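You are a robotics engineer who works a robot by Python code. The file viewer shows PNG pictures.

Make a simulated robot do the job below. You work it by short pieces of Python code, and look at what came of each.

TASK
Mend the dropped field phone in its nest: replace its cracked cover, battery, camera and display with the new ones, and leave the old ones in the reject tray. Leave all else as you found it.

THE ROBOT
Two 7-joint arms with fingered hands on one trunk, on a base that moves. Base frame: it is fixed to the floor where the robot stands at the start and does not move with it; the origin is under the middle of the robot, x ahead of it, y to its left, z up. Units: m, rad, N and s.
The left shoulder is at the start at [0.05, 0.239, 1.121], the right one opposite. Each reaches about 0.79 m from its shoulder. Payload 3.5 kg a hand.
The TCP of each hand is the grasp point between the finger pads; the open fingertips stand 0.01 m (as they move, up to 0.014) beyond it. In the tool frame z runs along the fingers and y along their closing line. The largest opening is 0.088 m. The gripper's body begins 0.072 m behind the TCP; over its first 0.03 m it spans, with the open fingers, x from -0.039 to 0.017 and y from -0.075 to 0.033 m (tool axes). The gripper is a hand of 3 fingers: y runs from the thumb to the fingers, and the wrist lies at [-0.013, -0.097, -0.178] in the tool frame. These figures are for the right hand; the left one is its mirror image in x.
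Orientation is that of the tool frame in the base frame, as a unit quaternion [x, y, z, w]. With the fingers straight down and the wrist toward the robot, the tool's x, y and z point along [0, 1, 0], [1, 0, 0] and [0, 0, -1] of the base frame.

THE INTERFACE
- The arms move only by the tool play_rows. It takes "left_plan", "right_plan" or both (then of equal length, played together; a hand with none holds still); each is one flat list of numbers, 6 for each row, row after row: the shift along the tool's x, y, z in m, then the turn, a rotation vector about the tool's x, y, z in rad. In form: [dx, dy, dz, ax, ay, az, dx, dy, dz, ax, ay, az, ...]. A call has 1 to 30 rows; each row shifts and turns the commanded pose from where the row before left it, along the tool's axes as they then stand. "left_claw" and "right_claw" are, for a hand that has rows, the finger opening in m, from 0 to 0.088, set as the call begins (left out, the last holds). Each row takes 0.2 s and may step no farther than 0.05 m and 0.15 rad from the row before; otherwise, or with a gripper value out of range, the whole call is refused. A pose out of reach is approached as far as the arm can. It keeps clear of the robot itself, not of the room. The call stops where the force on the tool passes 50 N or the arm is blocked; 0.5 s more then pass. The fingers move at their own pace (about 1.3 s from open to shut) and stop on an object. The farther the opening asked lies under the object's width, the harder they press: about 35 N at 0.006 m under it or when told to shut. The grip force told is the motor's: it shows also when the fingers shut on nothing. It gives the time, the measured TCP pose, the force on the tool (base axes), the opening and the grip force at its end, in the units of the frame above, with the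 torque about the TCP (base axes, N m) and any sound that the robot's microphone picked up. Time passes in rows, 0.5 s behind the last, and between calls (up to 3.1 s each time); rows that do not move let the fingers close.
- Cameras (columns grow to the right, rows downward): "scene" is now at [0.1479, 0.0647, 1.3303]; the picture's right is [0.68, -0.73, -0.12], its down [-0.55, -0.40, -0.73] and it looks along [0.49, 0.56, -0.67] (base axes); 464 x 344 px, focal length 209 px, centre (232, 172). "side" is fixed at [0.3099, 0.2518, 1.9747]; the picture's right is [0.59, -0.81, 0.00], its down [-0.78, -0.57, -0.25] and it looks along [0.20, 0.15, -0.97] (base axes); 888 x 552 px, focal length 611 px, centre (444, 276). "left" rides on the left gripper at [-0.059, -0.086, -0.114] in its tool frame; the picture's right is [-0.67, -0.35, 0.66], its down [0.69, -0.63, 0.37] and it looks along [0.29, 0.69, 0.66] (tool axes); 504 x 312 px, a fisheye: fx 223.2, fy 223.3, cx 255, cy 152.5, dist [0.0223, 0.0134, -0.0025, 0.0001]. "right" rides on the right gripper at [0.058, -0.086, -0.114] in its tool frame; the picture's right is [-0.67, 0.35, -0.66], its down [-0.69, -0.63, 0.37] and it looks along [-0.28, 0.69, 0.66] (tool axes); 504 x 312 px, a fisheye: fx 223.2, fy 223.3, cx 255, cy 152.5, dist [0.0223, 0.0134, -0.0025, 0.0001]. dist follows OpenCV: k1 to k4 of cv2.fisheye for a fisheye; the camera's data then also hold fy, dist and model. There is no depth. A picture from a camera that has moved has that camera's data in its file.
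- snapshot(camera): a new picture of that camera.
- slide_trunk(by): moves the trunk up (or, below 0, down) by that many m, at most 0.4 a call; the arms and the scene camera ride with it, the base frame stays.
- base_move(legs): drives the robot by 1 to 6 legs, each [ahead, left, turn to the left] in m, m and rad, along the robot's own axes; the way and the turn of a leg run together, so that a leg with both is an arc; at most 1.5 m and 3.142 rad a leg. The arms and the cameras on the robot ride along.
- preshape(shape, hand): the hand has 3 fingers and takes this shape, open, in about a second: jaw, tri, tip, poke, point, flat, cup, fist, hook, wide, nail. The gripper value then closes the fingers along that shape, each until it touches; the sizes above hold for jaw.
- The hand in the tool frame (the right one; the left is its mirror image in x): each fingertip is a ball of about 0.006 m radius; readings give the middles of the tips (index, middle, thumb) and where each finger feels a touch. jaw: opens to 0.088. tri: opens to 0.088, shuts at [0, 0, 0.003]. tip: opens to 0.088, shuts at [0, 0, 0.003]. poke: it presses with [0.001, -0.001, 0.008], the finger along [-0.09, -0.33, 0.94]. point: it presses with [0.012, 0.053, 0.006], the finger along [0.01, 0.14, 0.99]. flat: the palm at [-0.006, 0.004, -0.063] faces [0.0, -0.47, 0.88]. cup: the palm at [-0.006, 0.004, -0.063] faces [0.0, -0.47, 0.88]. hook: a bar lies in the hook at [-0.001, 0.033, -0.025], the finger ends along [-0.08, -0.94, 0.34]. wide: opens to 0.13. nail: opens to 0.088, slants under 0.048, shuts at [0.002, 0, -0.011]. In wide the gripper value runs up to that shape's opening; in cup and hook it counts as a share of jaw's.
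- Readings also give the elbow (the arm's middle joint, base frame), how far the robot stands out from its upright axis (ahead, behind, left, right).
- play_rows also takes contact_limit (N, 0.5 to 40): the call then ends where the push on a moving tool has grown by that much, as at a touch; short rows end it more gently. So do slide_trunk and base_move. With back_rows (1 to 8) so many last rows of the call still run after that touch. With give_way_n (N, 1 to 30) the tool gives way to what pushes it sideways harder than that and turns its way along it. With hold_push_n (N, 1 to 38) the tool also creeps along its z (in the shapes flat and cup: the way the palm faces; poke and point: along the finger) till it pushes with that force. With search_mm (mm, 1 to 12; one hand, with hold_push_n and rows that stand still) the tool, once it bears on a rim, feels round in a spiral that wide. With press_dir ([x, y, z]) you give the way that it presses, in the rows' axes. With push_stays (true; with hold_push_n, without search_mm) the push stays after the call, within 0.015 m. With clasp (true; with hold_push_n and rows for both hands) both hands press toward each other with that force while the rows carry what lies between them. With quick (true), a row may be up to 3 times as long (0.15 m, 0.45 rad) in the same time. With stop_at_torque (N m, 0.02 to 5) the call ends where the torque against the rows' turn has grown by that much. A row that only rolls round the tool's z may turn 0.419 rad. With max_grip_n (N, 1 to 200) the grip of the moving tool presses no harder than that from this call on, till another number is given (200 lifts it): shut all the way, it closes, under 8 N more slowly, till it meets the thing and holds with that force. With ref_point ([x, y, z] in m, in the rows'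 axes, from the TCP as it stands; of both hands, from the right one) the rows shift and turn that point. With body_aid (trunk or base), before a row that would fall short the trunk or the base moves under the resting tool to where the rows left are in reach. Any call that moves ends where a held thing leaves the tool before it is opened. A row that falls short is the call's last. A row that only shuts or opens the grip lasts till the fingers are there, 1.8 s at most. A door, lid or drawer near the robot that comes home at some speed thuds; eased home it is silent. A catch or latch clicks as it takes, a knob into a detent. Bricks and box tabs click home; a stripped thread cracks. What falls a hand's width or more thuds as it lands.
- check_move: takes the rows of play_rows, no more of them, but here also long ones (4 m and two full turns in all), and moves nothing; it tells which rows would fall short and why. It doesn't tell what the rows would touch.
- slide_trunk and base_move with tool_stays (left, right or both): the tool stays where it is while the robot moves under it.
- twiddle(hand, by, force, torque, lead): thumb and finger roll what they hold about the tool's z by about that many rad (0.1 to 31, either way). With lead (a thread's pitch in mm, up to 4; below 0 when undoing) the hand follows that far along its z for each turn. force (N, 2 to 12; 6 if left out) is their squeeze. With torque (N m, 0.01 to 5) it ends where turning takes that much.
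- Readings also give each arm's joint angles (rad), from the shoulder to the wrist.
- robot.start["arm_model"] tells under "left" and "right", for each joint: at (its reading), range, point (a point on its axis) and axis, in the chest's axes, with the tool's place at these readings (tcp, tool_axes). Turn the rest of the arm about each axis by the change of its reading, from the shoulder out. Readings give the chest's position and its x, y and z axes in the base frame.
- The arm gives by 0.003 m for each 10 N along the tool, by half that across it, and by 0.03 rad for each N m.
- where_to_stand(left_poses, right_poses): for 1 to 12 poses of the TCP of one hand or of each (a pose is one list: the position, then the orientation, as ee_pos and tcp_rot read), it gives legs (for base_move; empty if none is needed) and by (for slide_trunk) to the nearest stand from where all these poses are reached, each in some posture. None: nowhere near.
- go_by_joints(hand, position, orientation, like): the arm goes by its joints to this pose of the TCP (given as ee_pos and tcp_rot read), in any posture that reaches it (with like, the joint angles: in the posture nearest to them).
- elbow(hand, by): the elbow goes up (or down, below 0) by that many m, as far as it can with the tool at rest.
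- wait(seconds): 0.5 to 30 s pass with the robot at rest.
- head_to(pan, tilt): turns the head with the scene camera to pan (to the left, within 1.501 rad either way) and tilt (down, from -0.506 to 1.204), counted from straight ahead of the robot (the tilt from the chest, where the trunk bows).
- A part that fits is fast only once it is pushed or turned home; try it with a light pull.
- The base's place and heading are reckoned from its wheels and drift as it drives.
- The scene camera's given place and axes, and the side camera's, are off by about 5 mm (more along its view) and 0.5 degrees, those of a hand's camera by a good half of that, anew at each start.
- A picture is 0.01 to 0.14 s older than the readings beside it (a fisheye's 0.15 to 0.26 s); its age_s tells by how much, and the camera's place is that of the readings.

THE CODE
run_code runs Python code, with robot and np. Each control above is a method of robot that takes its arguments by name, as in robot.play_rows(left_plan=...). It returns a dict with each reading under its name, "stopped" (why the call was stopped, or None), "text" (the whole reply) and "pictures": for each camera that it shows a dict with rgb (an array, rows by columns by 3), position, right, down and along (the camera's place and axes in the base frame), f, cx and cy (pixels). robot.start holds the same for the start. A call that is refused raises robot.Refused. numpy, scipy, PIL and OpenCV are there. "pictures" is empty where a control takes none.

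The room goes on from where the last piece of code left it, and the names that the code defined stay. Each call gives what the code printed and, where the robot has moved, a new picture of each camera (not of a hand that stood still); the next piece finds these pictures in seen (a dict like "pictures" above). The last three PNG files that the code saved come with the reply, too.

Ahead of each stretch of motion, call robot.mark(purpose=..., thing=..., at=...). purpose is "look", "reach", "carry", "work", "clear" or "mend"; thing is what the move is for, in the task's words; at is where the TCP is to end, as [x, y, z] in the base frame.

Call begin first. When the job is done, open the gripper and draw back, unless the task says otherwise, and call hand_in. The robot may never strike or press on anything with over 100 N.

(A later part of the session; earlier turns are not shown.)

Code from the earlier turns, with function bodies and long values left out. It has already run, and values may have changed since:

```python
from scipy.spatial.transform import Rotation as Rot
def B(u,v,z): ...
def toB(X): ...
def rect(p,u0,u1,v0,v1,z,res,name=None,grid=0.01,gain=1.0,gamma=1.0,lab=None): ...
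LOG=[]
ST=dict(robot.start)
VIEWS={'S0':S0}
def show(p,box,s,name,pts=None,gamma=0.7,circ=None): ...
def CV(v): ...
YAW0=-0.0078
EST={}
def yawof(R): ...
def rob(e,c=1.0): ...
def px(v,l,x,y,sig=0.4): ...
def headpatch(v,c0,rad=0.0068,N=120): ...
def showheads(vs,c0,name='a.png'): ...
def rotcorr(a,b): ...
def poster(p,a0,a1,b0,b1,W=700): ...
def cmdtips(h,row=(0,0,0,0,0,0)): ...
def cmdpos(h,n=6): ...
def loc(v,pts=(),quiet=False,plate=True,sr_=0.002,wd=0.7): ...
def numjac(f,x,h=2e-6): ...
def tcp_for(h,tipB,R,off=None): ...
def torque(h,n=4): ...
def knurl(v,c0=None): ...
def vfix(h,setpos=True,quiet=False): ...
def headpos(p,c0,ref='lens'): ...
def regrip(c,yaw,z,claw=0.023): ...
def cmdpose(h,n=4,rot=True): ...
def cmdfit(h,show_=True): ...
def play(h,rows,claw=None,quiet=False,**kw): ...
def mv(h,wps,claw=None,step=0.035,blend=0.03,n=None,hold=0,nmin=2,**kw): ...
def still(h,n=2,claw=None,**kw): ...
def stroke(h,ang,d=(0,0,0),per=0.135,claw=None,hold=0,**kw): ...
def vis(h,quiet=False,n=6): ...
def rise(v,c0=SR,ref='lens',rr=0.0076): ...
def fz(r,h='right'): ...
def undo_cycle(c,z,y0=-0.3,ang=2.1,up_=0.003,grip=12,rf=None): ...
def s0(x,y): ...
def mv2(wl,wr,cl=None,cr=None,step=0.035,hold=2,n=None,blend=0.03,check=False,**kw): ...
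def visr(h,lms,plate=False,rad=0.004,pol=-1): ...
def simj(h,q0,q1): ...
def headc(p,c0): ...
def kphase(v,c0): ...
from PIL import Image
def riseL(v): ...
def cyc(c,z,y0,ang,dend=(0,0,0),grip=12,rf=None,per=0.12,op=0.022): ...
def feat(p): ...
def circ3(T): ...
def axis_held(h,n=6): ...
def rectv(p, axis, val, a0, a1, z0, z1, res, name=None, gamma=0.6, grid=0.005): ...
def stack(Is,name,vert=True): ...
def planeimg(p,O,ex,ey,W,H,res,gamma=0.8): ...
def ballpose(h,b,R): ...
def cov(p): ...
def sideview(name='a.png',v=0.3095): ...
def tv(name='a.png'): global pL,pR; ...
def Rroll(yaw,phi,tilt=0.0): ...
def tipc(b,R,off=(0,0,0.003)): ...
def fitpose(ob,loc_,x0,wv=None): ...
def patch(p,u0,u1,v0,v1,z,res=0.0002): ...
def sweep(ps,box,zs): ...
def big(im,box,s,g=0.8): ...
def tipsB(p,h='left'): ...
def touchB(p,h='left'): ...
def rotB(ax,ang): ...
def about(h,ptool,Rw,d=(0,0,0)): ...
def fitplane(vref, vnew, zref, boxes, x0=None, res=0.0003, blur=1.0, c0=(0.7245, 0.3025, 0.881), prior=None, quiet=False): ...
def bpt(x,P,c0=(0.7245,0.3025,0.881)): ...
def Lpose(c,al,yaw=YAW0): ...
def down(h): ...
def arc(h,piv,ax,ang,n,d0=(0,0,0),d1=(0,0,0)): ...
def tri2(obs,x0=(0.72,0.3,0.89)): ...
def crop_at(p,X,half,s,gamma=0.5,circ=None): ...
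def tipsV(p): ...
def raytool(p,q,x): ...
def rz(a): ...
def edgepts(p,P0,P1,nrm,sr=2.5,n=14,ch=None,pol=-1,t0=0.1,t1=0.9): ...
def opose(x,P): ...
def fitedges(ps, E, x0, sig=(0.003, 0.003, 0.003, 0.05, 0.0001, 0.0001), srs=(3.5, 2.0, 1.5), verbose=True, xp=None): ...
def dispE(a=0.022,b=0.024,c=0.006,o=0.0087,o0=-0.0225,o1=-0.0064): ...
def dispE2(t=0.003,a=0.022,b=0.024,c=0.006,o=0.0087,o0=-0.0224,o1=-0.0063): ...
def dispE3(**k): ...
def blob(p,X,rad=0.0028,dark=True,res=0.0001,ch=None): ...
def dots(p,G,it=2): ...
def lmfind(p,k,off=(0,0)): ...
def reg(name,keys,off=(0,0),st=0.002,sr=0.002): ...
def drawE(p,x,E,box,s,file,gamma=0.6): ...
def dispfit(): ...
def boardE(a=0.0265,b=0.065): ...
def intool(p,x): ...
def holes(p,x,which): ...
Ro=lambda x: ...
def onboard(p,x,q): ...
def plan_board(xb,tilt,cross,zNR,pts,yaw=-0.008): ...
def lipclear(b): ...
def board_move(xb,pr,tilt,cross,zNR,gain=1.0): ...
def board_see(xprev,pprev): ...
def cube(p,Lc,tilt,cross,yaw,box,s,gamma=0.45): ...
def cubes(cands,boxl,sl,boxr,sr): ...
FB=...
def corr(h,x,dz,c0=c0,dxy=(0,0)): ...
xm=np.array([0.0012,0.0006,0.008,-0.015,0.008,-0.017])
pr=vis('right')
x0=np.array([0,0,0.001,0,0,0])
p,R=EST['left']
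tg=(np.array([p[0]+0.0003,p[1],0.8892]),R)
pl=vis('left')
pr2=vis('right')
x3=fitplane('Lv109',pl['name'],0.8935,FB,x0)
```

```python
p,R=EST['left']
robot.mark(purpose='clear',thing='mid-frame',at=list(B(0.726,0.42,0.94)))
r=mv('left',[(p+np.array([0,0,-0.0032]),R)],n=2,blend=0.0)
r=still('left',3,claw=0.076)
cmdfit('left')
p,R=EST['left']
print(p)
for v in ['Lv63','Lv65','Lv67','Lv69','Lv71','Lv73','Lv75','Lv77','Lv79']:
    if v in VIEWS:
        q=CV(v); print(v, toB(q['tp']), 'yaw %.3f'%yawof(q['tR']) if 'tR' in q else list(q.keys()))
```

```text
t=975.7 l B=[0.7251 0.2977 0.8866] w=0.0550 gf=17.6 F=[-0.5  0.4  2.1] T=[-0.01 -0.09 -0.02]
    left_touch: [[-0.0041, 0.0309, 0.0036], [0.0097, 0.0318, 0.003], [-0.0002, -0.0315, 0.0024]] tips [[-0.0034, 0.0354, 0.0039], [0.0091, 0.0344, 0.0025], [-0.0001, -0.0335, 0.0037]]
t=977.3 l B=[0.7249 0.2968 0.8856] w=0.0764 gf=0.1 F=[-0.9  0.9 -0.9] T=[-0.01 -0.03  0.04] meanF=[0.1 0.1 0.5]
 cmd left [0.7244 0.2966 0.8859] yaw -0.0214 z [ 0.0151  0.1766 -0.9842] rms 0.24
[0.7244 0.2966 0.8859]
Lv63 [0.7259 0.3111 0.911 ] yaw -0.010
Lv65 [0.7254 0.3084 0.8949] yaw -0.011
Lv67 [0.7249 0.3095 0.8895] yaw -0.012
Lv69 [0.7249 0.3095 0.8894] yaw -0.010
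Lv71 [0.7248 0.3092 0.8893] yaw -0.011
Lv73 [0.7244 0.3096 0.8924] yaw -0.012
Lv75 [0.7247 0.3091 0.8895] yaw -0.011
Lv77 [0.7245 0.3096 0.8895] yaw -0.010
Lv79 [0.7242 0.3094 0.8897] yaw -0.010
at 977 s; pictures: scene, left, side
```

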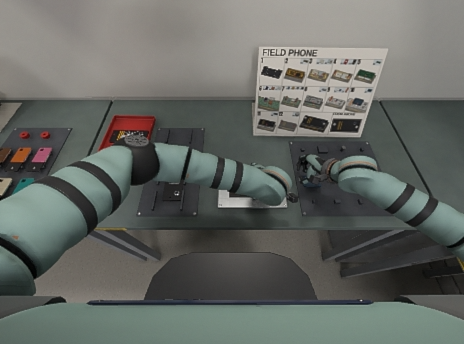

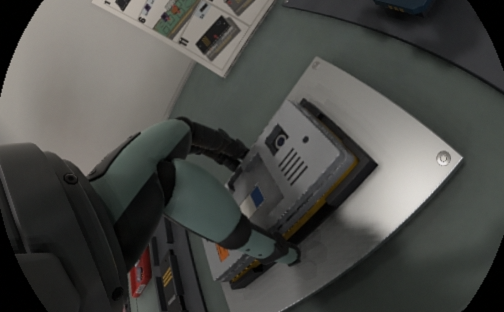

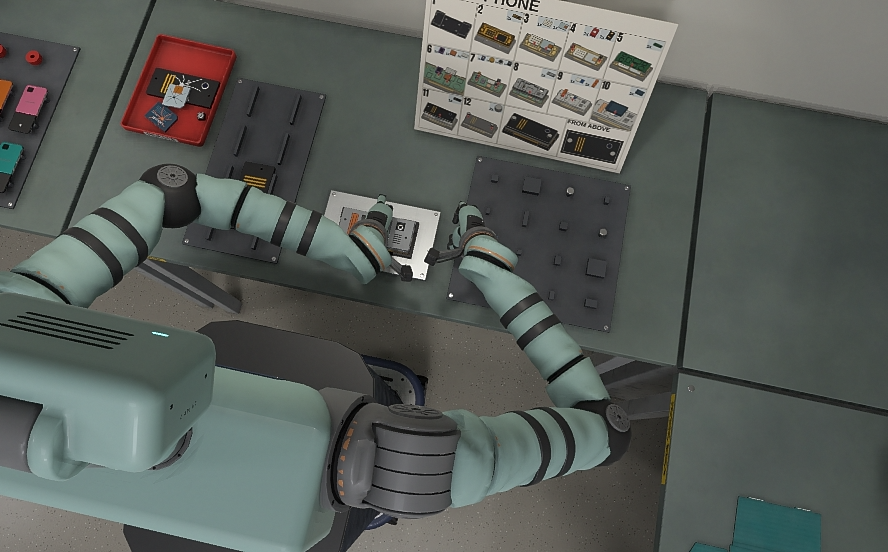

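```python
print(type(LOG),len(LOG)); 
e=LOG[-1]; print(type(e)); print(e.keys() if isinstance(e,dict) else e)
for v in ['Lv63','Lv65','Lv67','Lv73','Lv79']:
    print(v, {k:(VIEWS[v][k] if k not in('rgb',) else None) for k in VIEWS[v] if k not in ('rgb','right','down','along','position','f','cx','cy','fy','dist','model')})
```

```text
<class 'list'> 418
<class 'dict'>
dict_keys(['stopped', 'text', 'time_s', 'left_ee_pos', 'left_tcp_rot', 'left_wrist_force', 'left_mean force', 'left_ft_torque', 'left_grip_width', 'left_gripper_force', 'left_shape', 'left_fingertips', 'left_joint angles', 'left_elbow', 'right_ee_pos', 'right_tcp_rot', 'right_wrist_force', 'right_mean force', 'right_ft_torque', 'right_grip_width', 'right_gripper_force', 'right_shape', 'right_fingertips', 'right_joint angles', 'right_elbow', "left joints allow a turn about the tool's z of", 'trunk travel left (down, up)', 'robot x, y, heading', 'stands out', 'chest position', 'chest axes', 'head pan, tilt'])
Lv63 {'age_s': 0.243, 'cam': 'left', 'dif': 4.609595458553792, 'ee': array([0.5319, 0.5818, 0.9109]), 'quat': array([0.547, 0.837, 0.001, 0.001]), 'tips': array([[-0.0003,  0.0273, -0.0102],
       [ 0.0065, -0.0025, -0.0411],
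       [ 0.0001, -0.0278, -0.0101]]), 'w': 0.045}
Lv65 {'age_s': 0.24, 'cam': 'left', 'dif': 0.7866533543616877, 'ee': array([0.5349, 0.5792, 0.8949]), 'quat': array([0.547, 0.837, 0.001, 0.001]), 'tips': array([[-0.0008,  0.0265, -0.011 ],
       [ 0.0071, -0.0027, -0.0387],
       [ 0.0004, -0.0266, -0.0108]]), 'w': 0.0421}
Lv67 {'age_s': 0.236, 'cam': 'left', 'dif': 0.8384992707909374, 'ee': array([0.5331, 0.58  , 0.8888]), 'quat': array([0.547, 0.837, 0.   , 0.   ]), 'tips': array([[-0.0007,  0.0261, -0.0109],
       [ 0.0071, -0.0027, -0.0387],
       [-0.0004, -0.0271, -0.0112]]), 'w': 0.0405}
Lv73 {'age_s': 0.228, 'cam': 'left', 'dif': 4.860562084520418, 'ee': array([0.5335, 0.5793, 0.8921]), 'quat': array([ 0.547,  0.837, -0.001,  0.   ]), 'tips': array([[-0.0016,  0.0252, -0.01  ],
       [ 0.007 , -0.002 , -0.0487],
       [-0.0014, -0.0248, -0.0114]]), 'w': 0.0367}
Lv79 {'age_s': 0.217, 'cam': 'left', 'dif': 6.517399267399267, 'ee': array([0.5335, 0.5799, 0.8902]), 'quat': array([0.546, 0.838, 0.002, 0.001]), 'tips': array([[-0.0012,  0.0249, -0.0108],
       [ 0.007 , -0.002 , -0.0487],
       [-0.0014, -0.0248, -0.0114]]), 'w': 0.0368}
at 977 s; pictures: none, as the robot has not moved
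```

```python
for i,e in enumerate(LOG):
    if e.get('left_shape')=='nail' and 0.03<e['left_grip_width']<0.047 and i<200:
        t=[l for l in e['text'].split('\n') if l.startswith(('left_touch','heard'))]
        print(i,'%.1f'%e['time_s'],toB(e['left_ee_pos']),e['left_grip_width'],e['left_gripper_force'],np.round(toB(e['left_wrist_force']),1),e['stopped'],t)
show(CV('Lv63'),(170,100,370,300),5,'a.png')
show(CV('Lv79'),(170,100,370,300),5,'b.png')
```

```text
at 977 s; pictures: a.png, b.png
```

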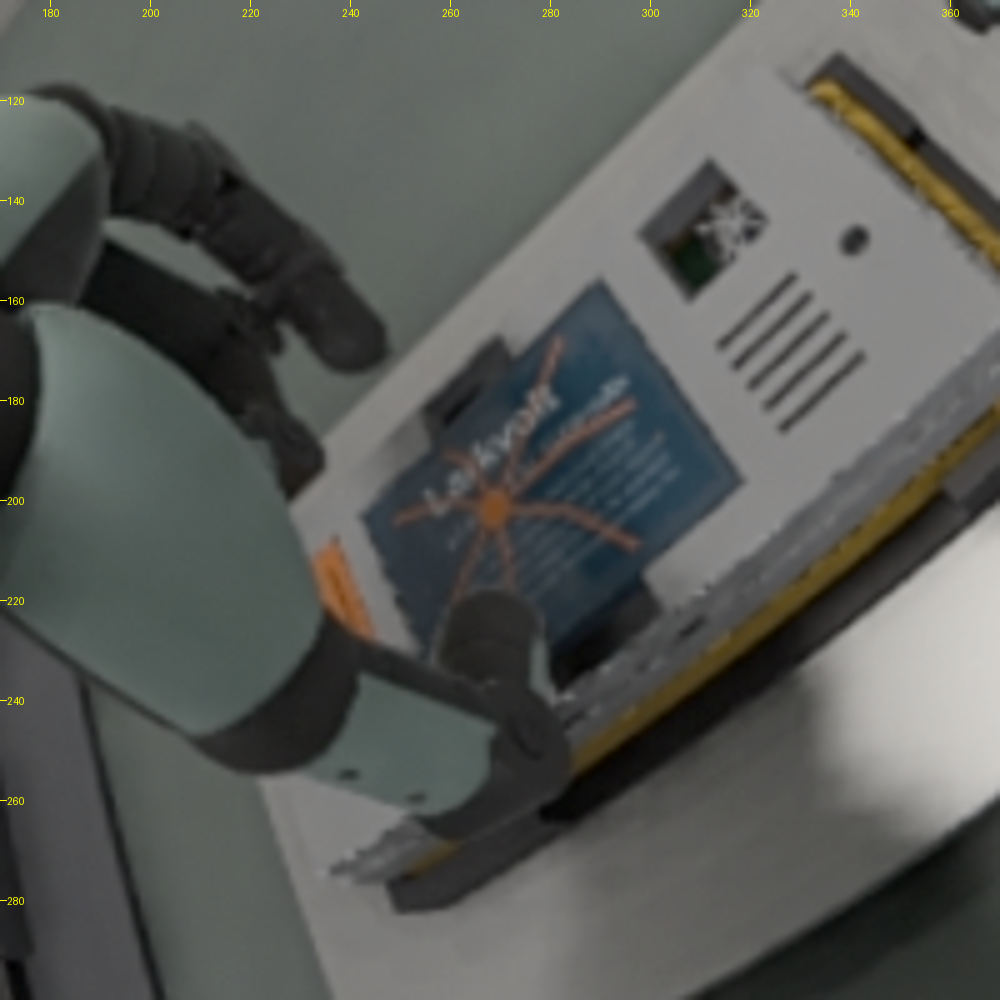

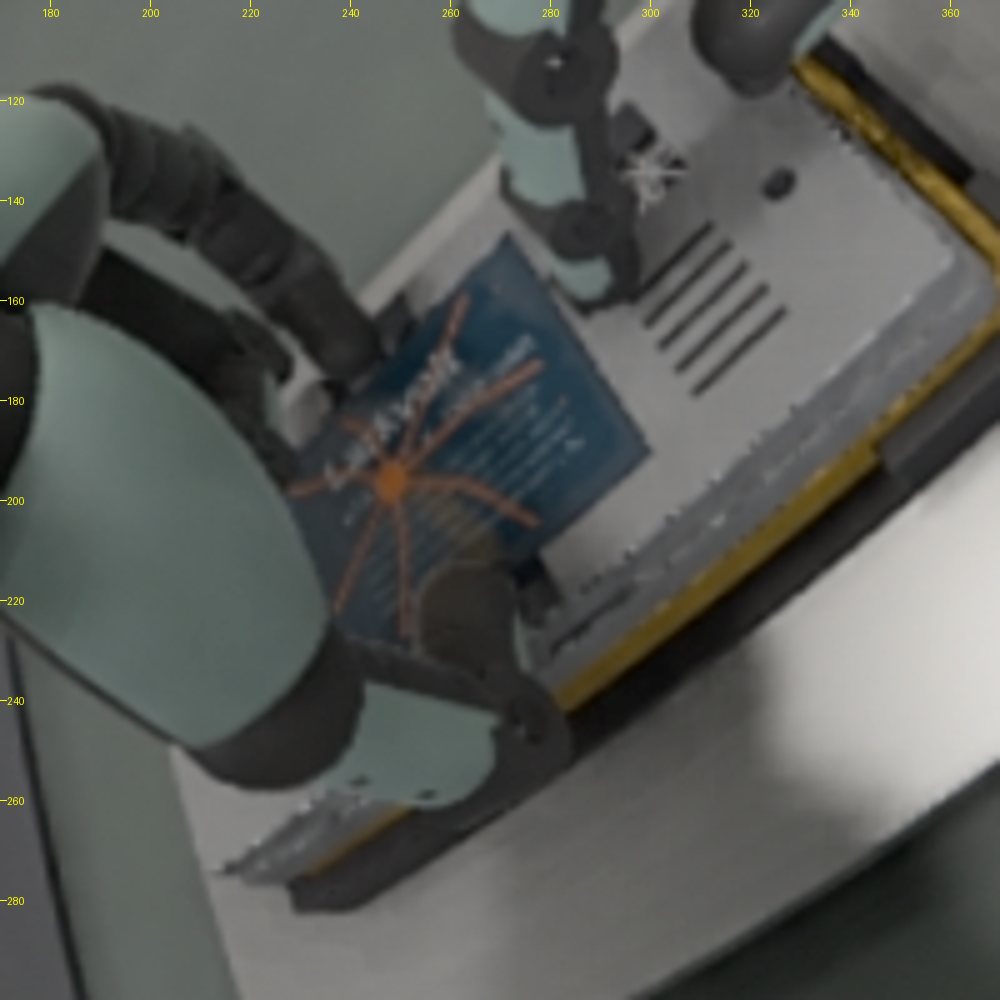

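```python
p,R=EST['left']
wl=[(p+np.array([0,0,0.022]),R),(np.array([0.728,0.325,0.935]),Rroll(YAW0,-0.1))]
wr=[(np.array([0.744,0.106,0.893]),Rroll(YAW0,0.25))]
mv2(wl,wr,check=True,blend=0.012,step=0.02)
robot.mark(purpose='reach',thing='new battery',at=list(B(*wr[0][0])))
r=mv2(wl,wr,cr=0.046,blend=0.012,step=0.015,hold=3)
pl=vis('left'); pr=vis('right')
Image.fromarray((255*(pl['rgb']/255.)**0.7).astype(np.uint8)).resize((1512,936),Image.BICUBIC).save('a.png')
Image.fromarray((255*(pr['rgb']/255.)**0.7).astype(np.uint8)).resize((1512,936),Image.BICUBIC).save('b.png')
```

```text
every row is in reach
left fingertips at the last pose, as now bent (base frame): [[0.573, 0.608, 0.931], [0.568, 0.62, 0.931], [0.49, 0.576, 0.932]]
right fingertips at the last pose, as now bent (base frame): [[0.65, 0.408, 0.903], [0.64, 0.385, 0.93], [0.621, 0.395, 0.905]]
t=979.8 stop=None
 left B=[0.7285 0.3242 0.9338] w=0.0762 gf=0.2 F=[-1.1 -0.9 -0.4] T=[-0.02 -0.02  0.  ]
 right B=[0.7457 0.1055 0.894 ] w=0.0472 gf=0.1 F=[-0.3  0.3 -0.3] T=[-0.05  0.01  0.03]
Lv254 n [41, 31, 50, 14] res [-0.03, 0.06, -0.01, 0.06] dv [1.22 0.27 0.25] [1.1 2.2 0.7] TCP [0.7293 0.3245 0.9347] yaw -0.0115 z [-0.005  -0.0989 -0.9951]
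   err vs cmd [ 1.3 -0.5 -0.3]
Rv255 n [11, 50, 50, 4] res [0.04, -0.02, 0.02, -0.03] dv [0.41 0.18 0.37] [ 0.5 -1.2  1.8] TCP [0.7468 0.1065 0.8941] yaw -0.0052 z [ 0.0018  0.2502 -0.9682]
   err vs cmd [2.8 0.5 1.1]
at 980 s; pictures: scene, right, left, side, a.png, b.png
```

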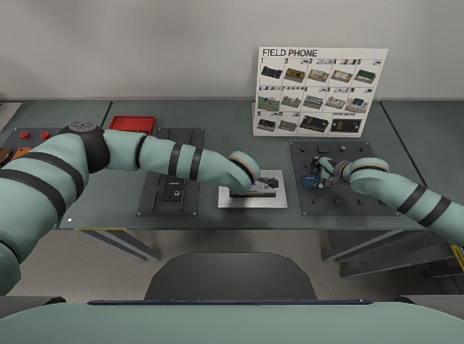

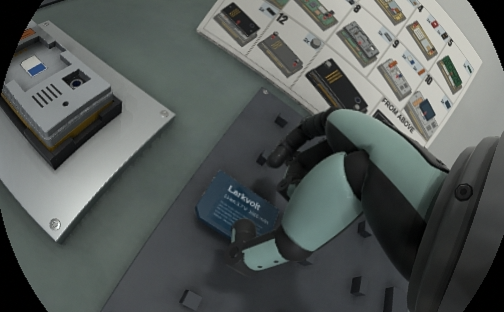

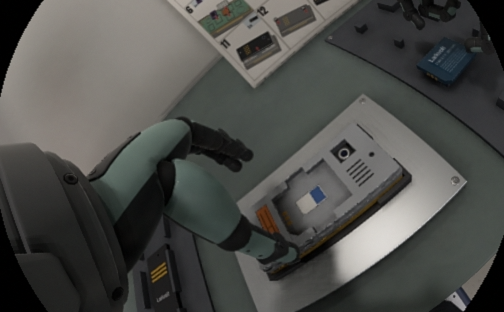

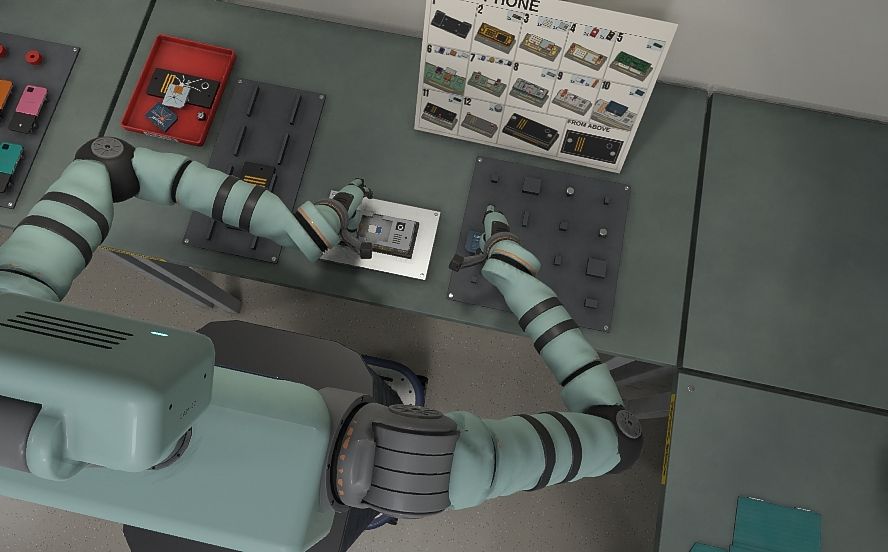

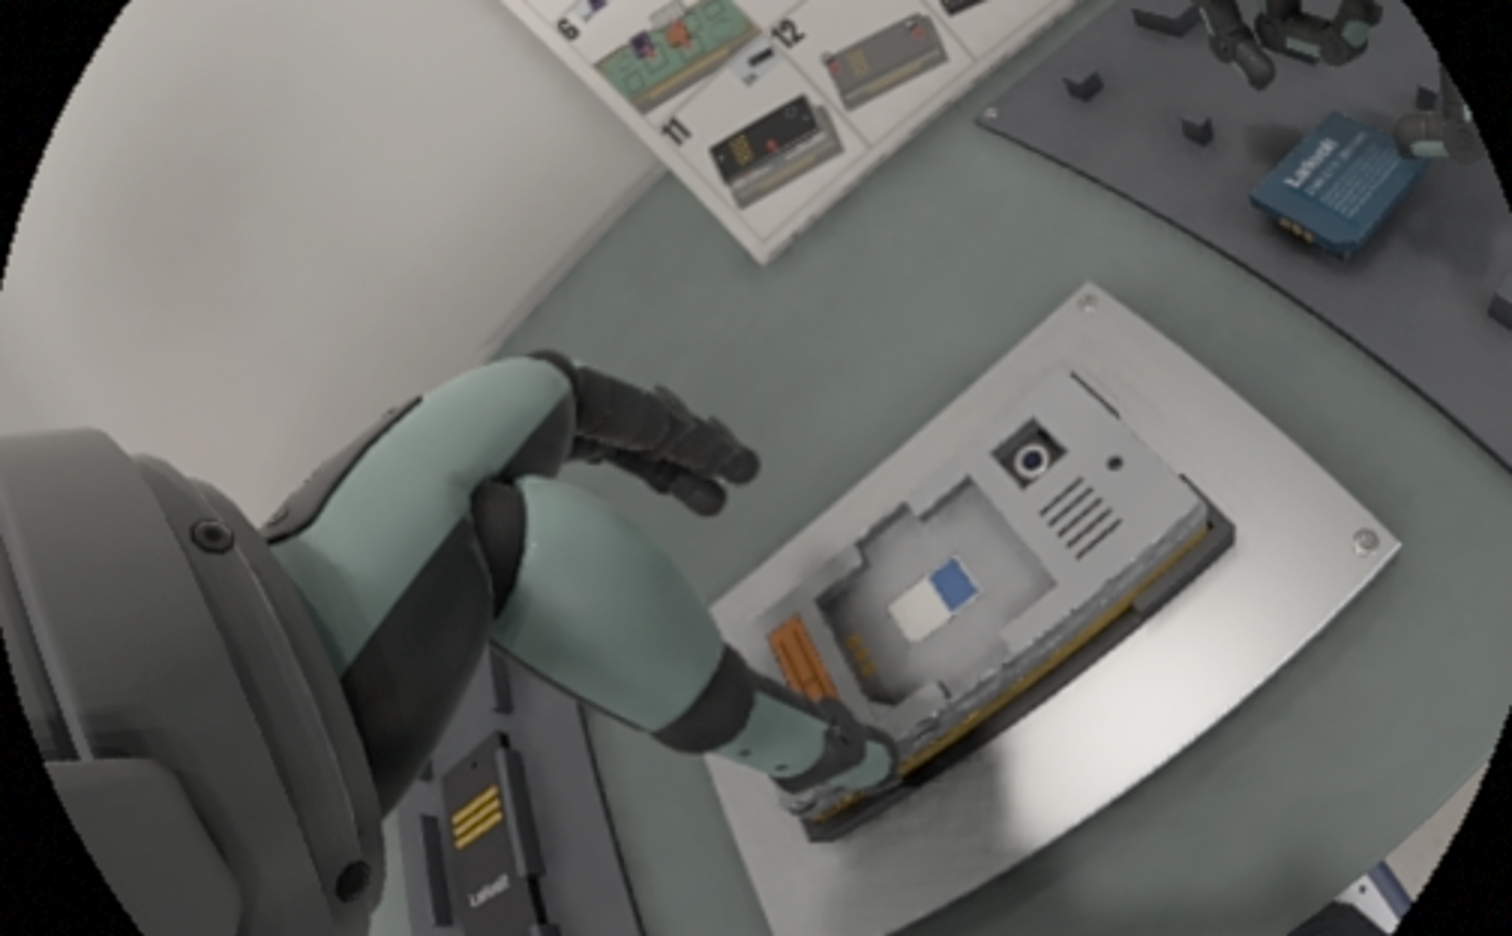

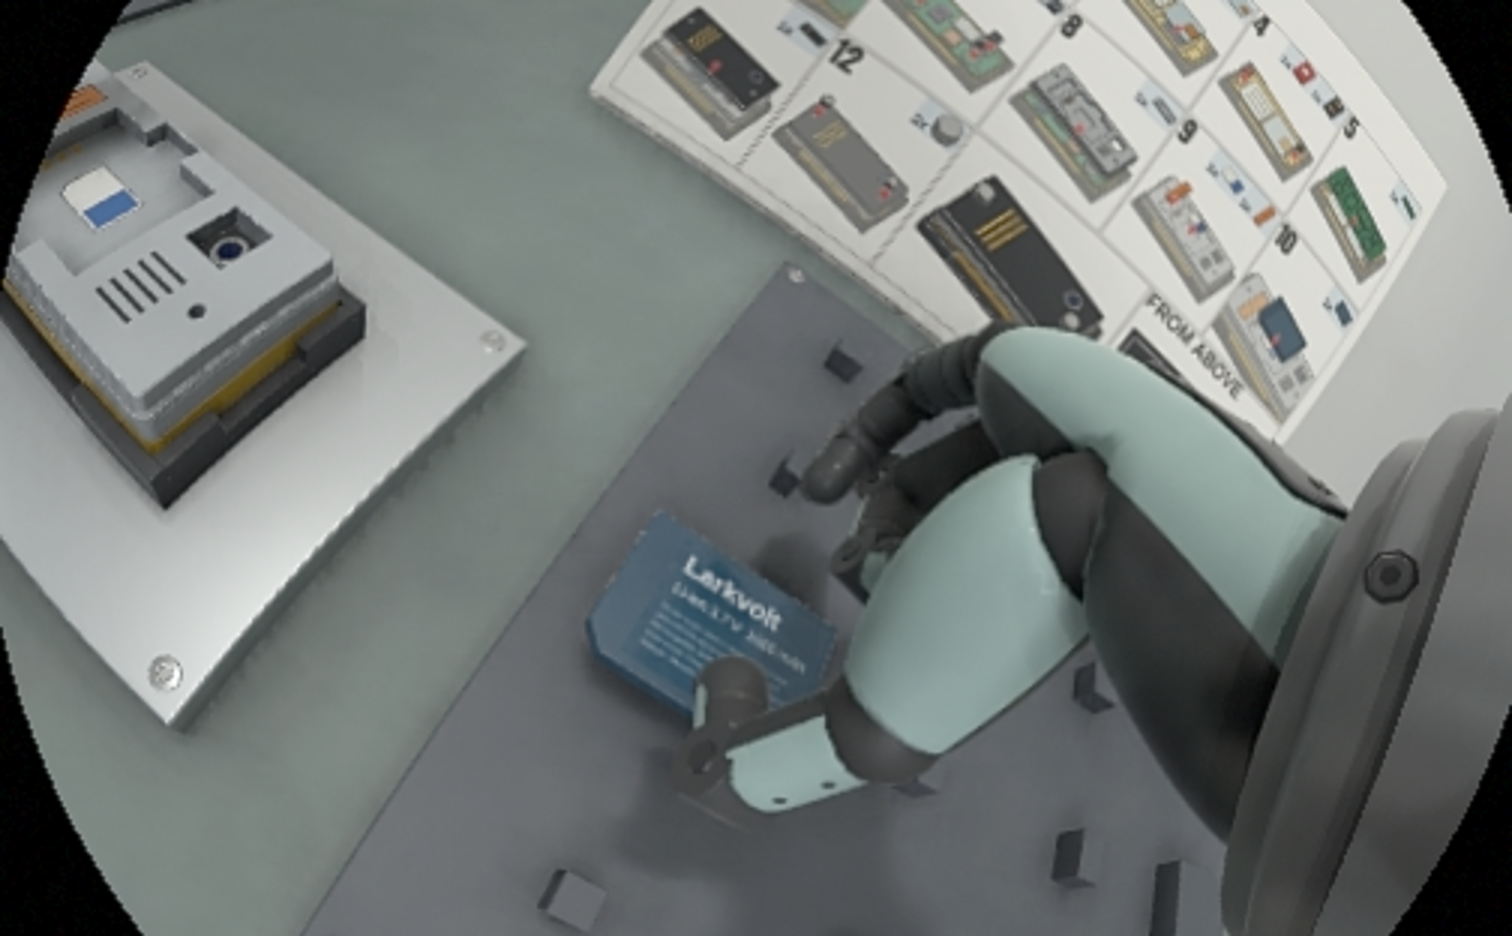

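```python
stack([rect(pr,0.71,0.78,0.06,0.15,0.8736,0.00015,gamma=0.6),rect(pl,0.71,0.78,0.06,0.15,0.8736,0.00015,gamma=0.6)],'a.png',vert=False)
stack([rect(pr,0.685,0.765,0.225,0.375,0.8935,0.00015,gamma=0.8),rect(pl,0.685,0.765,0.225,0.375,0.8935,0.00015,gamma=0.8)],'b.png',vert=True)
```

```text
at 980 s; pictures: a.png, b.png
```

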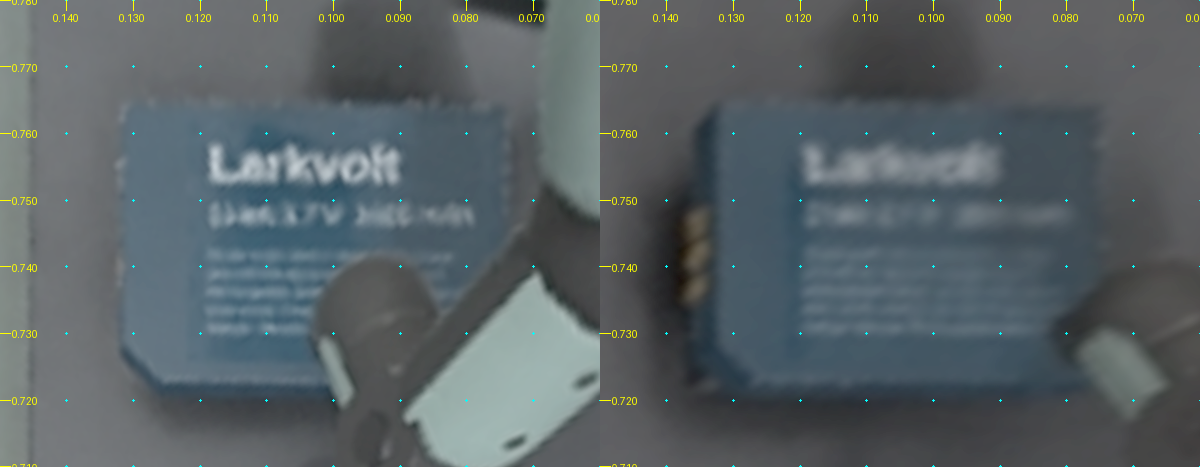

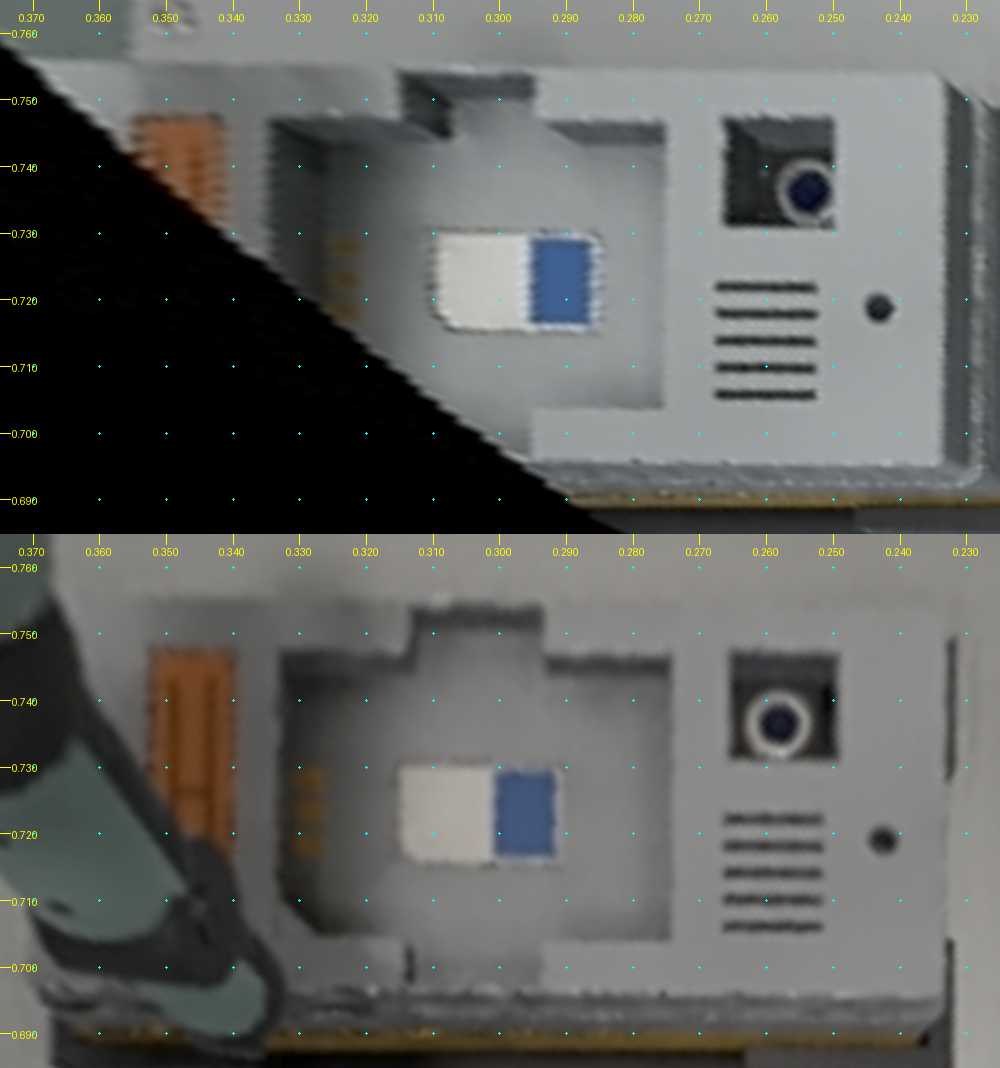

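```python
def batE(hu=0.0208,hv=0.0286,th=0.006):
    BR=(-1,0,1); G=None
    return [((hu,-hv,0),(hu,hv,0),(1,0,0),BR,-1,0.08,0.92),      #0 far top
            ((-hu+0.006,hv,0),(hu,hv,0),(0,1,0),BR,-1,0.08,0.92), #1 left top (silhouette in right cam)
            ((0.006,-hv,0),(hu,-hv,0),(0,-1,0),BR,-1,0.1,0.85),   #2 right top far part
            ((-hu,0.0,0),(-hu,hv-0.006,0),(-1,0,0),G,-1,0.15,0.92), #3 near top
            ((-hu,0.0,-th),(-hu,hv-0.006,-th),(-1,0,0),BR,-1,0.15,0.92), #4 near bottom
            ((-hu+0.006,hv,0),(hu,hv,0),(0,1,0),G,-1,0.08,0.3),  #5 left top (dark side) near part
            ((-hu+0.006,hv,0),(hu,hv,0),(0,1,0),G,-1,0.68,0.92)]  #6
EB=batE()
for hu,hv in [(0.0208,0.0286),(0.021,0.029),(0.0206,0.0283)]:
    EB=batE(hu,hv)
    xb=fitedges([(pr,[0,1,2,3,4]),(pl,[0,2,3,5,6])],EB,[0.7436,0.103,0.8736,-0.0078,0,0])
    xb=fitedges([(pr,[0,1,2,3,4])],EB,[0.7436,0.103,0.8736,-0.0078,0,0],sig=(0.003,0.003,0.0003,0.05,1e-4,1e-4))
drawE(pr,xb,EB,(185,160,295,250),10,'a.png')
print(ST['right_fingertips'],ST['right_grip_width'],tipsB(pr,'right'))
```

```text
x [ 0.7435  0.1031  0.8733 -0.0038 -0.     -0.    ] sd [0.15 0.11 0.23 4.47 0.1  0.1 ] {(0, 0): -0.11, (0, 1): -0.02, (0, 2): -0.59, (0, 3): -0.14, (0, 4): 0.24, (1, 0): -0.05, (1, 2): -0.1, (1, 3): -0.26, (1, 5): -0.21, (1, 6): -0.34}
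x [ 0.7433  0.1031  0.8737 -0.0071 -0.     -0.    ] sd [0.16 0.11 0.24 5.4  0.1  0.1 ] {(0, 0): -0.03, (0, 1): -0.15, (0, 2): -0.24, (0, 3): -0.11, (0, 4): 0.28}
x [ 0.7439  0.1027  0.8726 -0.0053  0.      0.    ] sd [0.13 0.1  0.21 4.23 0.1  0.1 ] {(0, 0): -0.0, (0, 1): -0.09, (0, 2): -0.0, (0, 3): 0.01, (0, 4): 0.39, (1, 0): 0.01, (1, 2): 0.01, (1, 3): -0.12, (1, 5): 0.13, (1, 6): -0.01}
x [ 0.7436  0.1028  0.8733 -0.0099  0.      0.    ] sd [0.15 0.1  0.23 5.19 0.1  0.1 ] {(0, 0): 0.14, (0, 1): 0.11, (0, 2): 0.26, (0, 3): -0.02, (0, 4): 0.48}
x [ 0.7432  0.1034  0.8741  0.0032 -0.     -0.    ] sd [0.17 0.1  0.27 4.62 0.1  0.1 ] {(0, 0): -0.11, (0, 1): -0.02, (0, 2): -0.85, (0, 3): -0.27, (0, 4): 0.11, (1, 0): -0.1, (1, 2): 0.01, (1, 3): -0.26, (1, 5): -0.84, (1, 6): -0.77}
x [ 0.7433  0.1033  0.8739  0.0031 -0.     -0.    ] sd [0.17 0.1  0.26 5.63 0.1  0.1 ] {(0, 0): -0.02, (0, 1): -0.12, (0, 2): -0.75, (0, 3): -0.35, (0, 4): 0.03}
[[-0.0001, 0.029, -0.0108], [-0.008, -0.0033, -0.0408], [0.0001, -0.0301, -0.0111]] 0.0472 [array([0.7758, 0.1035, 0.9046]), array([0.7434, 0.0885, 0.9316]), array([0.7167, 0.1039, 0.9049])]
at 980 s; pictures: a.png
```

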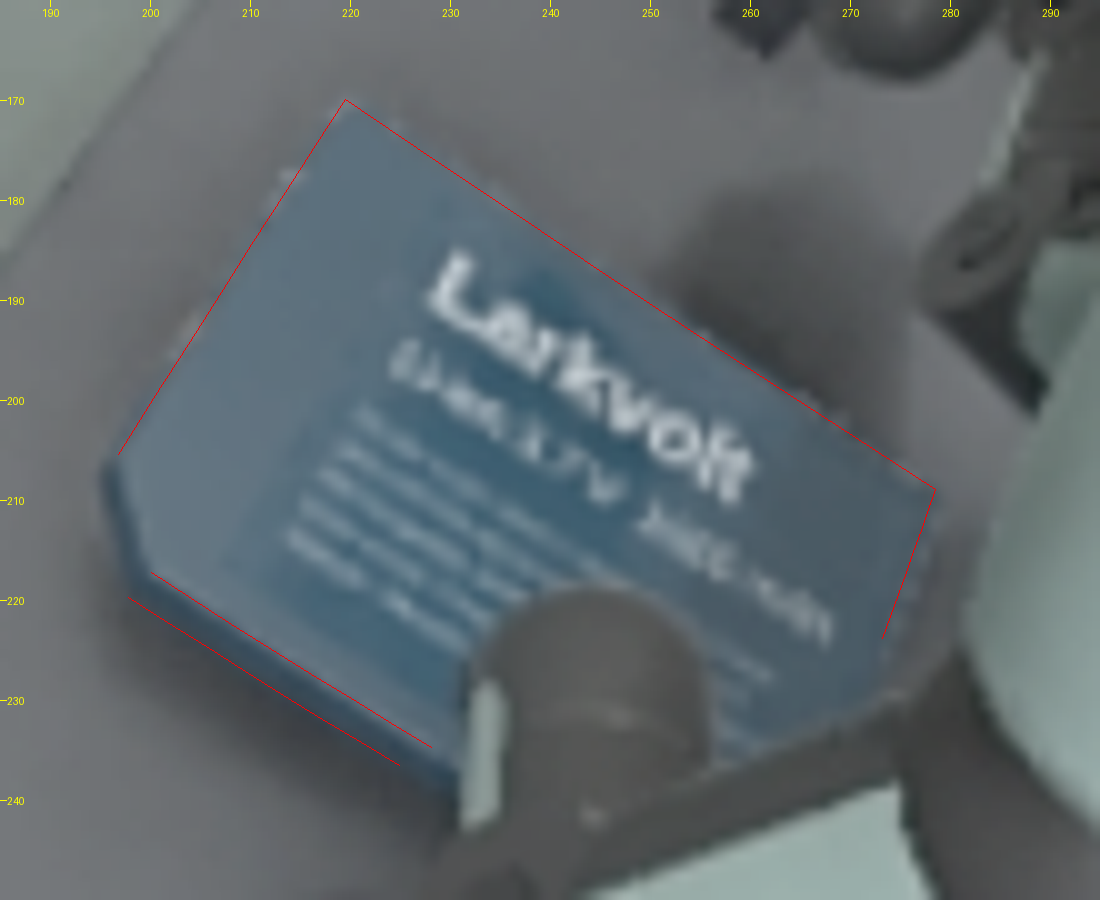

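```python
for i,e in enumerate(LOG):
    for h in ('right','left'):
        if e.get(h+'_shape')=='nail' and e.get(h+'_touch') and e[h+'_grip_width']>0.025:
            R_=Rot.from_quat(e[h+'_tcp_rot']).as_matrix()
            print(i,h[0],'%.0f'%e['time_s'],toB(e[h+'_ee_pos']),'z',np.round(toB(R_[:,2]),2),e[h+'_grip_width'],e[h+'_gripper_force'],[None if t is None else list(np.round(np.array(t)*1e3,1)) for t in e[h+'_touch']],np.round(np.array(e[h+'_fingertips'])[[0,2]]*1e3,1).tolist())
```

```text
217 l 555 [0.724  0.3105 0.8888] z [ 0.  0. -1.] 0.0405 0.0 [[np.float64(-3.1), np.float64(29.4), np.float64(-5.3)], None, [np.float64(0.1), np.float64(-27.3), np.float64(-5.1)]] [[-0.7, 26.1, -10.9], [-0.4, -27.1, -11.2]]
218 l 557 [0.7242 0.3104 0.8885] z [ 0. -0. -1.] 0.0371 5.4 [[np.float64(1.2), np.float64(23.0), np.float64(-5.0)], None, [np.float64(0.9), np.float64(-23.5), np.float64(-4.9)]] [[-0.7, 24.0, -10.8], [-1.5, -25.1, -11.9]]
219 l 558 [0.7241 0.3103 0.8884] z [ 0.01 -0.   -1.  ] 0.0371 5.8 [[np.float64(1.5), np.float64(23.9), np.float64(-5.4)], None, [np.float64(0.8), np.float64(-22.7), np.float64(-5.1)]] [[-0.7, 24.0, -10.8], [-1.5, -25.1, -11.9]]
220 l 559 [0.7242 0.3101 0.8883] z [ 0. -0. -1.] 0.0367 10.6 [[np.float64(2.1), np.float64(23.6), np.float64(-5.2)], None, [np.float64(1.7), np.float64(-22.5), np.float64(-4.9)]] [[-0.7, 24.0, -10.8], [-1.5, -25.1, -11.9]]
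221 l 560 [0.7241 0.3097 0.8921] z [-0. -0. -1.] 0.0367 10.5 [[np.float64(3.0), np.float64(20.5), np.float64(-4.6)], None, [np.float64(2.1), np.float64(-20.8), np.float64(-5.2)]] [[-1.6, 25.2, -10.0], [-1.4, -24.8, -11.4]]
222 l 562 [0.7247 0.3099 0.89  ] z [ 0.  0. -1.] 0.0368 10.9 [[np.float64(2.9), np.float64(22.0), np.float64(-4.9)], None, [np.float64(2.3), np.float64(-21.3), np.float64(-4.4)]] [[-1.6, 25.2, -10.0], [-1.4, -24.8, -11.4]]
223 l 564 [0.7245 0.3103 0.89  ] z [ 0.  0. -1.] 0.0367 11.2 [[np.float64(2.8), np.float64(22.2), np.float64(-5.5)], None, [np.float64(2.4), np.float64(-20.7), np.float64(-5.1)]] [[-1.6, 25.2, -10.0], [-1.4, -24.8, -11.4]]
224 l 566 [0.7246 0.3096 0.8901] z [ 0. -0. -1.] 0.0367 10.6 [[np.float64(3.2), np.float64(21.5), np.float64(-5.4)], None, [np.float64(1.1), np.float64(-20.9), np.float64(-4.9)]] [[-1.6, 25.2, -10.0], [-1.4, -24.8, -11.4]]
225 l 568 [0.7243 0.3102 0.8902] z [ 0.  0. -1.] 0.0368 11.3 [[np.float64(3.3), np.float64(22.0), np.float64(-5.1)], None, [np.float64(3.5), np.float64(-19.8), np.float64(-5.1)]] [[-1.2, 24.9, -10.8], [-1.4, -24.8, -11.4]]
226 l 569 [0.7231 0.3106 0.8886] z [ 0.  0. -1.] 0.0344 20.0 [[np.float64(3.3), np.float64(21.8), np.float64(-5.2)], None, [np.float64(1.2), np.float64(-19.4), np.float64(-5.1)]] [[-1.2, 24.9, -10.8], [-1.3, -23.7, -11.5]]
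307 l 709 [0.7245 0.3229 0.8754] z [-0.01  0.   -1.  ] 0.0327 0.1 [[np.float64(-4.3), np.float64(18.5), np.float64(-4.0)], None, [np.float64(-0.9), np.float64(-28.5), np.float64(-6.3)]] [[-0.5, 22.5, -11.3], [-1.4, -23.1, -11.4]]
313 l 720 [0.723  0.3209 0.8753] z [-0. -0. -1.] 0.0306 0.0 [[np.float64(-4.6), np.float64(19.1), np.float64(-3.4)], None, [np.float64(-0.6), np.float64(-26.9), np.float64(-5.7)]] [[-1.3, 21.6, -10.6], [-0.6, -23.0, -12.1]]
326 r 776 [0.7178 0.3055 0.885 ] z [ 0.    0.05 -1.  ] 0.0537 0.0 [[np.float64(3.6), np.float64(35.9), np.float64(-2.7)], None, [np.float64(0.3), np.float64(-35.6), np.float64(-2.9)]] [[-0.3, 31.9, -7.3], [-0.1, -33.1, -8.7]]
327 r 778 [0.7175 0.3055 0.8819] z [ 0.    0.05 -1.  ] 0.0294 0.1 [[np.float64(3.9), np.float64(17.3), np.float64(-5.1)], None, None] [[0.6, 19.8, -11.0], [0.8, -21.4, -10.8]]
330 r 783 [0.7151 0.3067 0.8824] z [-0.08  0.05 -1.  ] 0.0496 0.0 [[np.float64(0.2), np.float64(36.1), np.float64(-6.7)], None, [np.float64(-0.3), np.float64(-37.3), np.float64(-5.5)]] [[0.7, 30.1, -9.2], [-0.1, -30.5, -10.1]]
331 r 784 [0.7156 0.3061 0.8814] z [-0.08  0.05 -1.  ] 0.0428 7.5 [[np.float64(-2.1), np.float64(24.7), np.float64(-6.0)], None, [np.float64(-2.2), np.float64(-25.8), np.float64(-3.4)]] [[1.4, 27.6, -11.1], [0.3, -29.0, -10.4]]
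332 r 792 [0.7153 0.3023 0.8784] z [-0.08  0.02 -1.  ] 0.0369 0.0 [[np.float64(4.7), np.float64(20.3), np.float64(-4.7)], None, [np.float64(-1.2), np.float64(-25.1), np.float64(-6.4)]] [[0.4, 22.4, -10.9], [1.1, -25.7, -11.2]]
334 l 798 [0.7236 0.3132 0.8768] z [-0.01 -0.67 -0.74] 0.0305 0.1 [None, None, [np.float64(3.2), np.float64(-26.7), np.float64(-8.3)]] [[-1.1, 21.2, -11.6], [-1.9, -21.3, -12.3]]
339 r 813 [0.7239 0.3211 0.8753] z [-0. -0. -1.] 0.0309 0.0 [[np.float64(4.2), np.float64(18.6), np.float64(-3.0)], None, [np.float64(0.7), np.float64(-27.8), np.float64(-6.6)]] [[1.2, 21.3, -10.6], [1.1, -21.4, -12.0]]
346 r 831 [0.7259 0.3207 0.89  ] z [-0.    0.18 -0.98] 0.0276 0.0 [[np.float64(4.1), np.float64(17.4), np.float64(-4.0)], None, None] [[1.2, 20.0, -10.0], [0.5, -21.9, -11.0]]
360 l 862 [0.7205 0.2794 0.8724] z [-0.25  0.01 -0.97] 0.0475 0.1 [None, None, [np.float64(1.9), np.float64(-27.9), np.float64(-4.4)]] [[0.1, 28.5, -11.6], [-0.5, -30.6, -11.1]]
361 l 864 [0.7202 0.2796 0.8726] z [-0.25  0.02 -0.97] 0.047 0.1 [[np.float64(3.0), np.float64(31.5), np.float64(-5.7)], None, [np.float64(3.3), np.float64(-28.0), np.float64(-3.9)]] [[0.1, 28.5, -11.6], [1.5, -30.9, -10.7]]
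362 l 866 [0.72   0.2801 0.8719] z [-0.25  0.02 -0.97] 0.0429 7.9 [[np.float64(3.0), np.float64(26.7), np.float64(-7.1)], None, [np.float64(2.9), np.float64(-23.2), np.float64(-4.9)]] [[-1.2, 28.0, -10.9], [0.5, -27.6, -11.0]]
363 l 868 [0.72   0.2811 0.8793] z [-0.26  0.03 -0.97] 0.0425 8.5 [[np.float64(3.0), np.float64(24.4), np.float64(-5.6)], None, [np.float64(2.6), np.float64(-22.6), np.float64(-3.0)]] [[-1.2, 28.0, -10.9], [0.5, -27.6, -11.0]]
364 l 874 [0.9216 0.7661 0.8783] z [-0.04 -0.26 -0.97] 0.0425 7.9 [[np.float64(3.0), np.float64(25.2), np.float64(-5.4)], None, [np.float64(2.5), np.float64(-23.6), np.float64(-4.3)]] [[-0.7, 27.4, -11.0], [0.5, -27.6, -11.0]]
365 l 876 [0.929  0.7669 0.8614] z [-0.04 -0.26 -0.97] 0.0423 7.8 [[np.float64(2.8), np.float64(24.2), np.float64(-5.2)], None, [np.float64(3.6), np.float64(-23.1), np.float64(-3.9)]] [[-0.7, 27.4, -11.0], [0.5, -27.6, -11.0]]
371 r 890 [ 0.7376 -0.1188  0.8655] z [-0.05 -0.01 -1.  ] 0.0419 8.2 [[np.float64(-1.8), np.float64(24.4), np.float64(-5.9)], None, [np.float64(-1.7), np.float64(-24.2), np.float64(-4.7)]] [[1.0, 26.8, -11.3], [1.2, -28.1, -11.4]]
372 r 892 [ 0.7383 -0.1189  0.8733] z [-0.05 -0.02 -1.  ] 0.0418 7.3 [[np.float64(-2.7), np.float64(24.1), np.float64(-4.3)], None, [np.float64(-1.2), np.float64(-23.8), np.float64(-4.7)]] [[-0.6, 27.1, -10.3], [1.2, -28.1, -11.4]]
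373 r 897 [0.7201 0.2796 0.8867] z [-0.05 -0.01 -1.  ] 0.0413 7.8 [[np.float64(-3.3), np.float64(23.8), np.float64(-4.4)], None, [np.float64(-2.8), np.float64(-24.3), np.float64(-4.1)]] [[1.0, 27.0, -10.2], [1.2, -28.1, -11.4]]
374 r 899 [0.7236 0.2766 0.8765] z [-0.19 -0.03 -0.98] 0.0413 7.9 [[np.float64(-3.3), np.float64(24.4), np.float64(-4.7)], None, [np.float64(-1.6), np.float64(-24.2), np.float64(-4.5)]] [[1.0, 27.0, -10.2], [1.2, -28.1, -11.4]]
375 r 900 [0.7211 0.2775 0.8746] z [-0.22 -0.02 -0.97] 0.0413 8.2 [[np.float64(-3.6), np.float64(23.4), np.float64(-5.0)], None, [np.float64(-2.0), np.float64(-24.0), np.float64(-3.8)]] [[1.0, 27.0, -10.2], [1.2, -28.1, -11.4]]
376 r 902 [0.7204 0.2775 0.8706] z [-0.22 -0.02 -0.97] 0.0414 8.1 [[np.float64(-2.9), np.float64(24.8), np.float64(-5.4)], None, [np.float64(-1.9), np.float64(-26.1), np.float64(-4.5)]] [[1.0, 27.0, -10.2], [1.2, -28.1, -11.4]]
377 r 903 [0.7207 0.2779 0.871 ] z [-0.22 -0.02 -0.97] 0.0471 0.0 [[np.float64(-3.9), np.float64(28.6), np.float64(-4.2)], None, [np.float64(-2.3), np.float64(-29.3), np.float64(-3.5)]] [[-0.3, 28.9, -9.9], [1.7, -29.9, -10.7]]
at 980 s; pictures: none, as the robot has not moved
```

```python
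xbat=np.array([0.7438,0.1027,0.873,-0.006,0,0]); EB=batE(0.021,0.029,0.0056)
GT=np.array([0.7442,0.1063,0.8674])
Rg=Rroll(YAW0,0.25,0.015)
tg=GT-pr['err']*np.array([0.7,1,0.7])
robot.mark(purpose='reach',thing='new battery',at=list(B(*GT)))
r=mv('right',[(tg,Rg)],n=5,hold=3,blend=0.0)
pl=vis('left'); pr=vis('right')
xb=fitedges([(pr,[0,1,3]),(pl,[0,2,3,5,6])],EB,xbat)
print(intool(pr,xb)); print(tipsB(pr,'right'))
drawE(pr,xb,EB,(185,130,325,260),8,'a.png')
show(pl,(400,0,504,100),9,'b.png')
```

```text
t=981.5 r B=[0.7429 0.1069 0.8658] w=0.0472 gf=0.1 F=[0.4 0.2 0.5] T=[ 0.01 -0.01 -0.03] meanF=[-0.2 -0.   0.1]
Lv256 n [41, 31, 50, 14] res [-0.03, 0.04, -0.02, 0.08] dv [1.18 0.27 0.25] [1.1 2.3 0.5] TCP [0.7293 0.3246 0.9347] yaw -0.0117 z [-0.0051 -0.0988 -0.9951]
   err vs cmd [ 1.3 -0.4 -0.3]
Rv257 n [7, 48, 50, 0] res [0.0, -0.02, -0.0] dv [ 0.84 -0.05  0.5 ] [ 1.8 -1.8  1.6] TCP [0.7435 0.1064 0.8667] yaw -0.0038 z [-0.0067  0.2524 -0.9676]
   err vs cmd [1.3 0.5 0.1]
x [ 0.7438  0.1029  0.873  -0.0024  0.      0.    ] sd [0.18 0.09 0.22 5.49 0.1  0.1 ] {(0, 0): 0.01, (0, 1): -0.11, (0, 3): 0.09, (1, 0): 0.01, (1, 3): -0.02, (1, 5): 0.06, (1, 6): -0.05}
(array([-1.8,  0.2, -7. ]), array([ 0.968, -0.001,  0.252]), array([ 0.003,  1.   , -0.007]))
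[array([0.7726, 0.1034, 0.8769]), array([0.7405, 0.0883, 0.9042]), array([0.7135, 0.1038, 0.8777])]
at 982 s; pictures: scene, right, side, a.png, b.png
```

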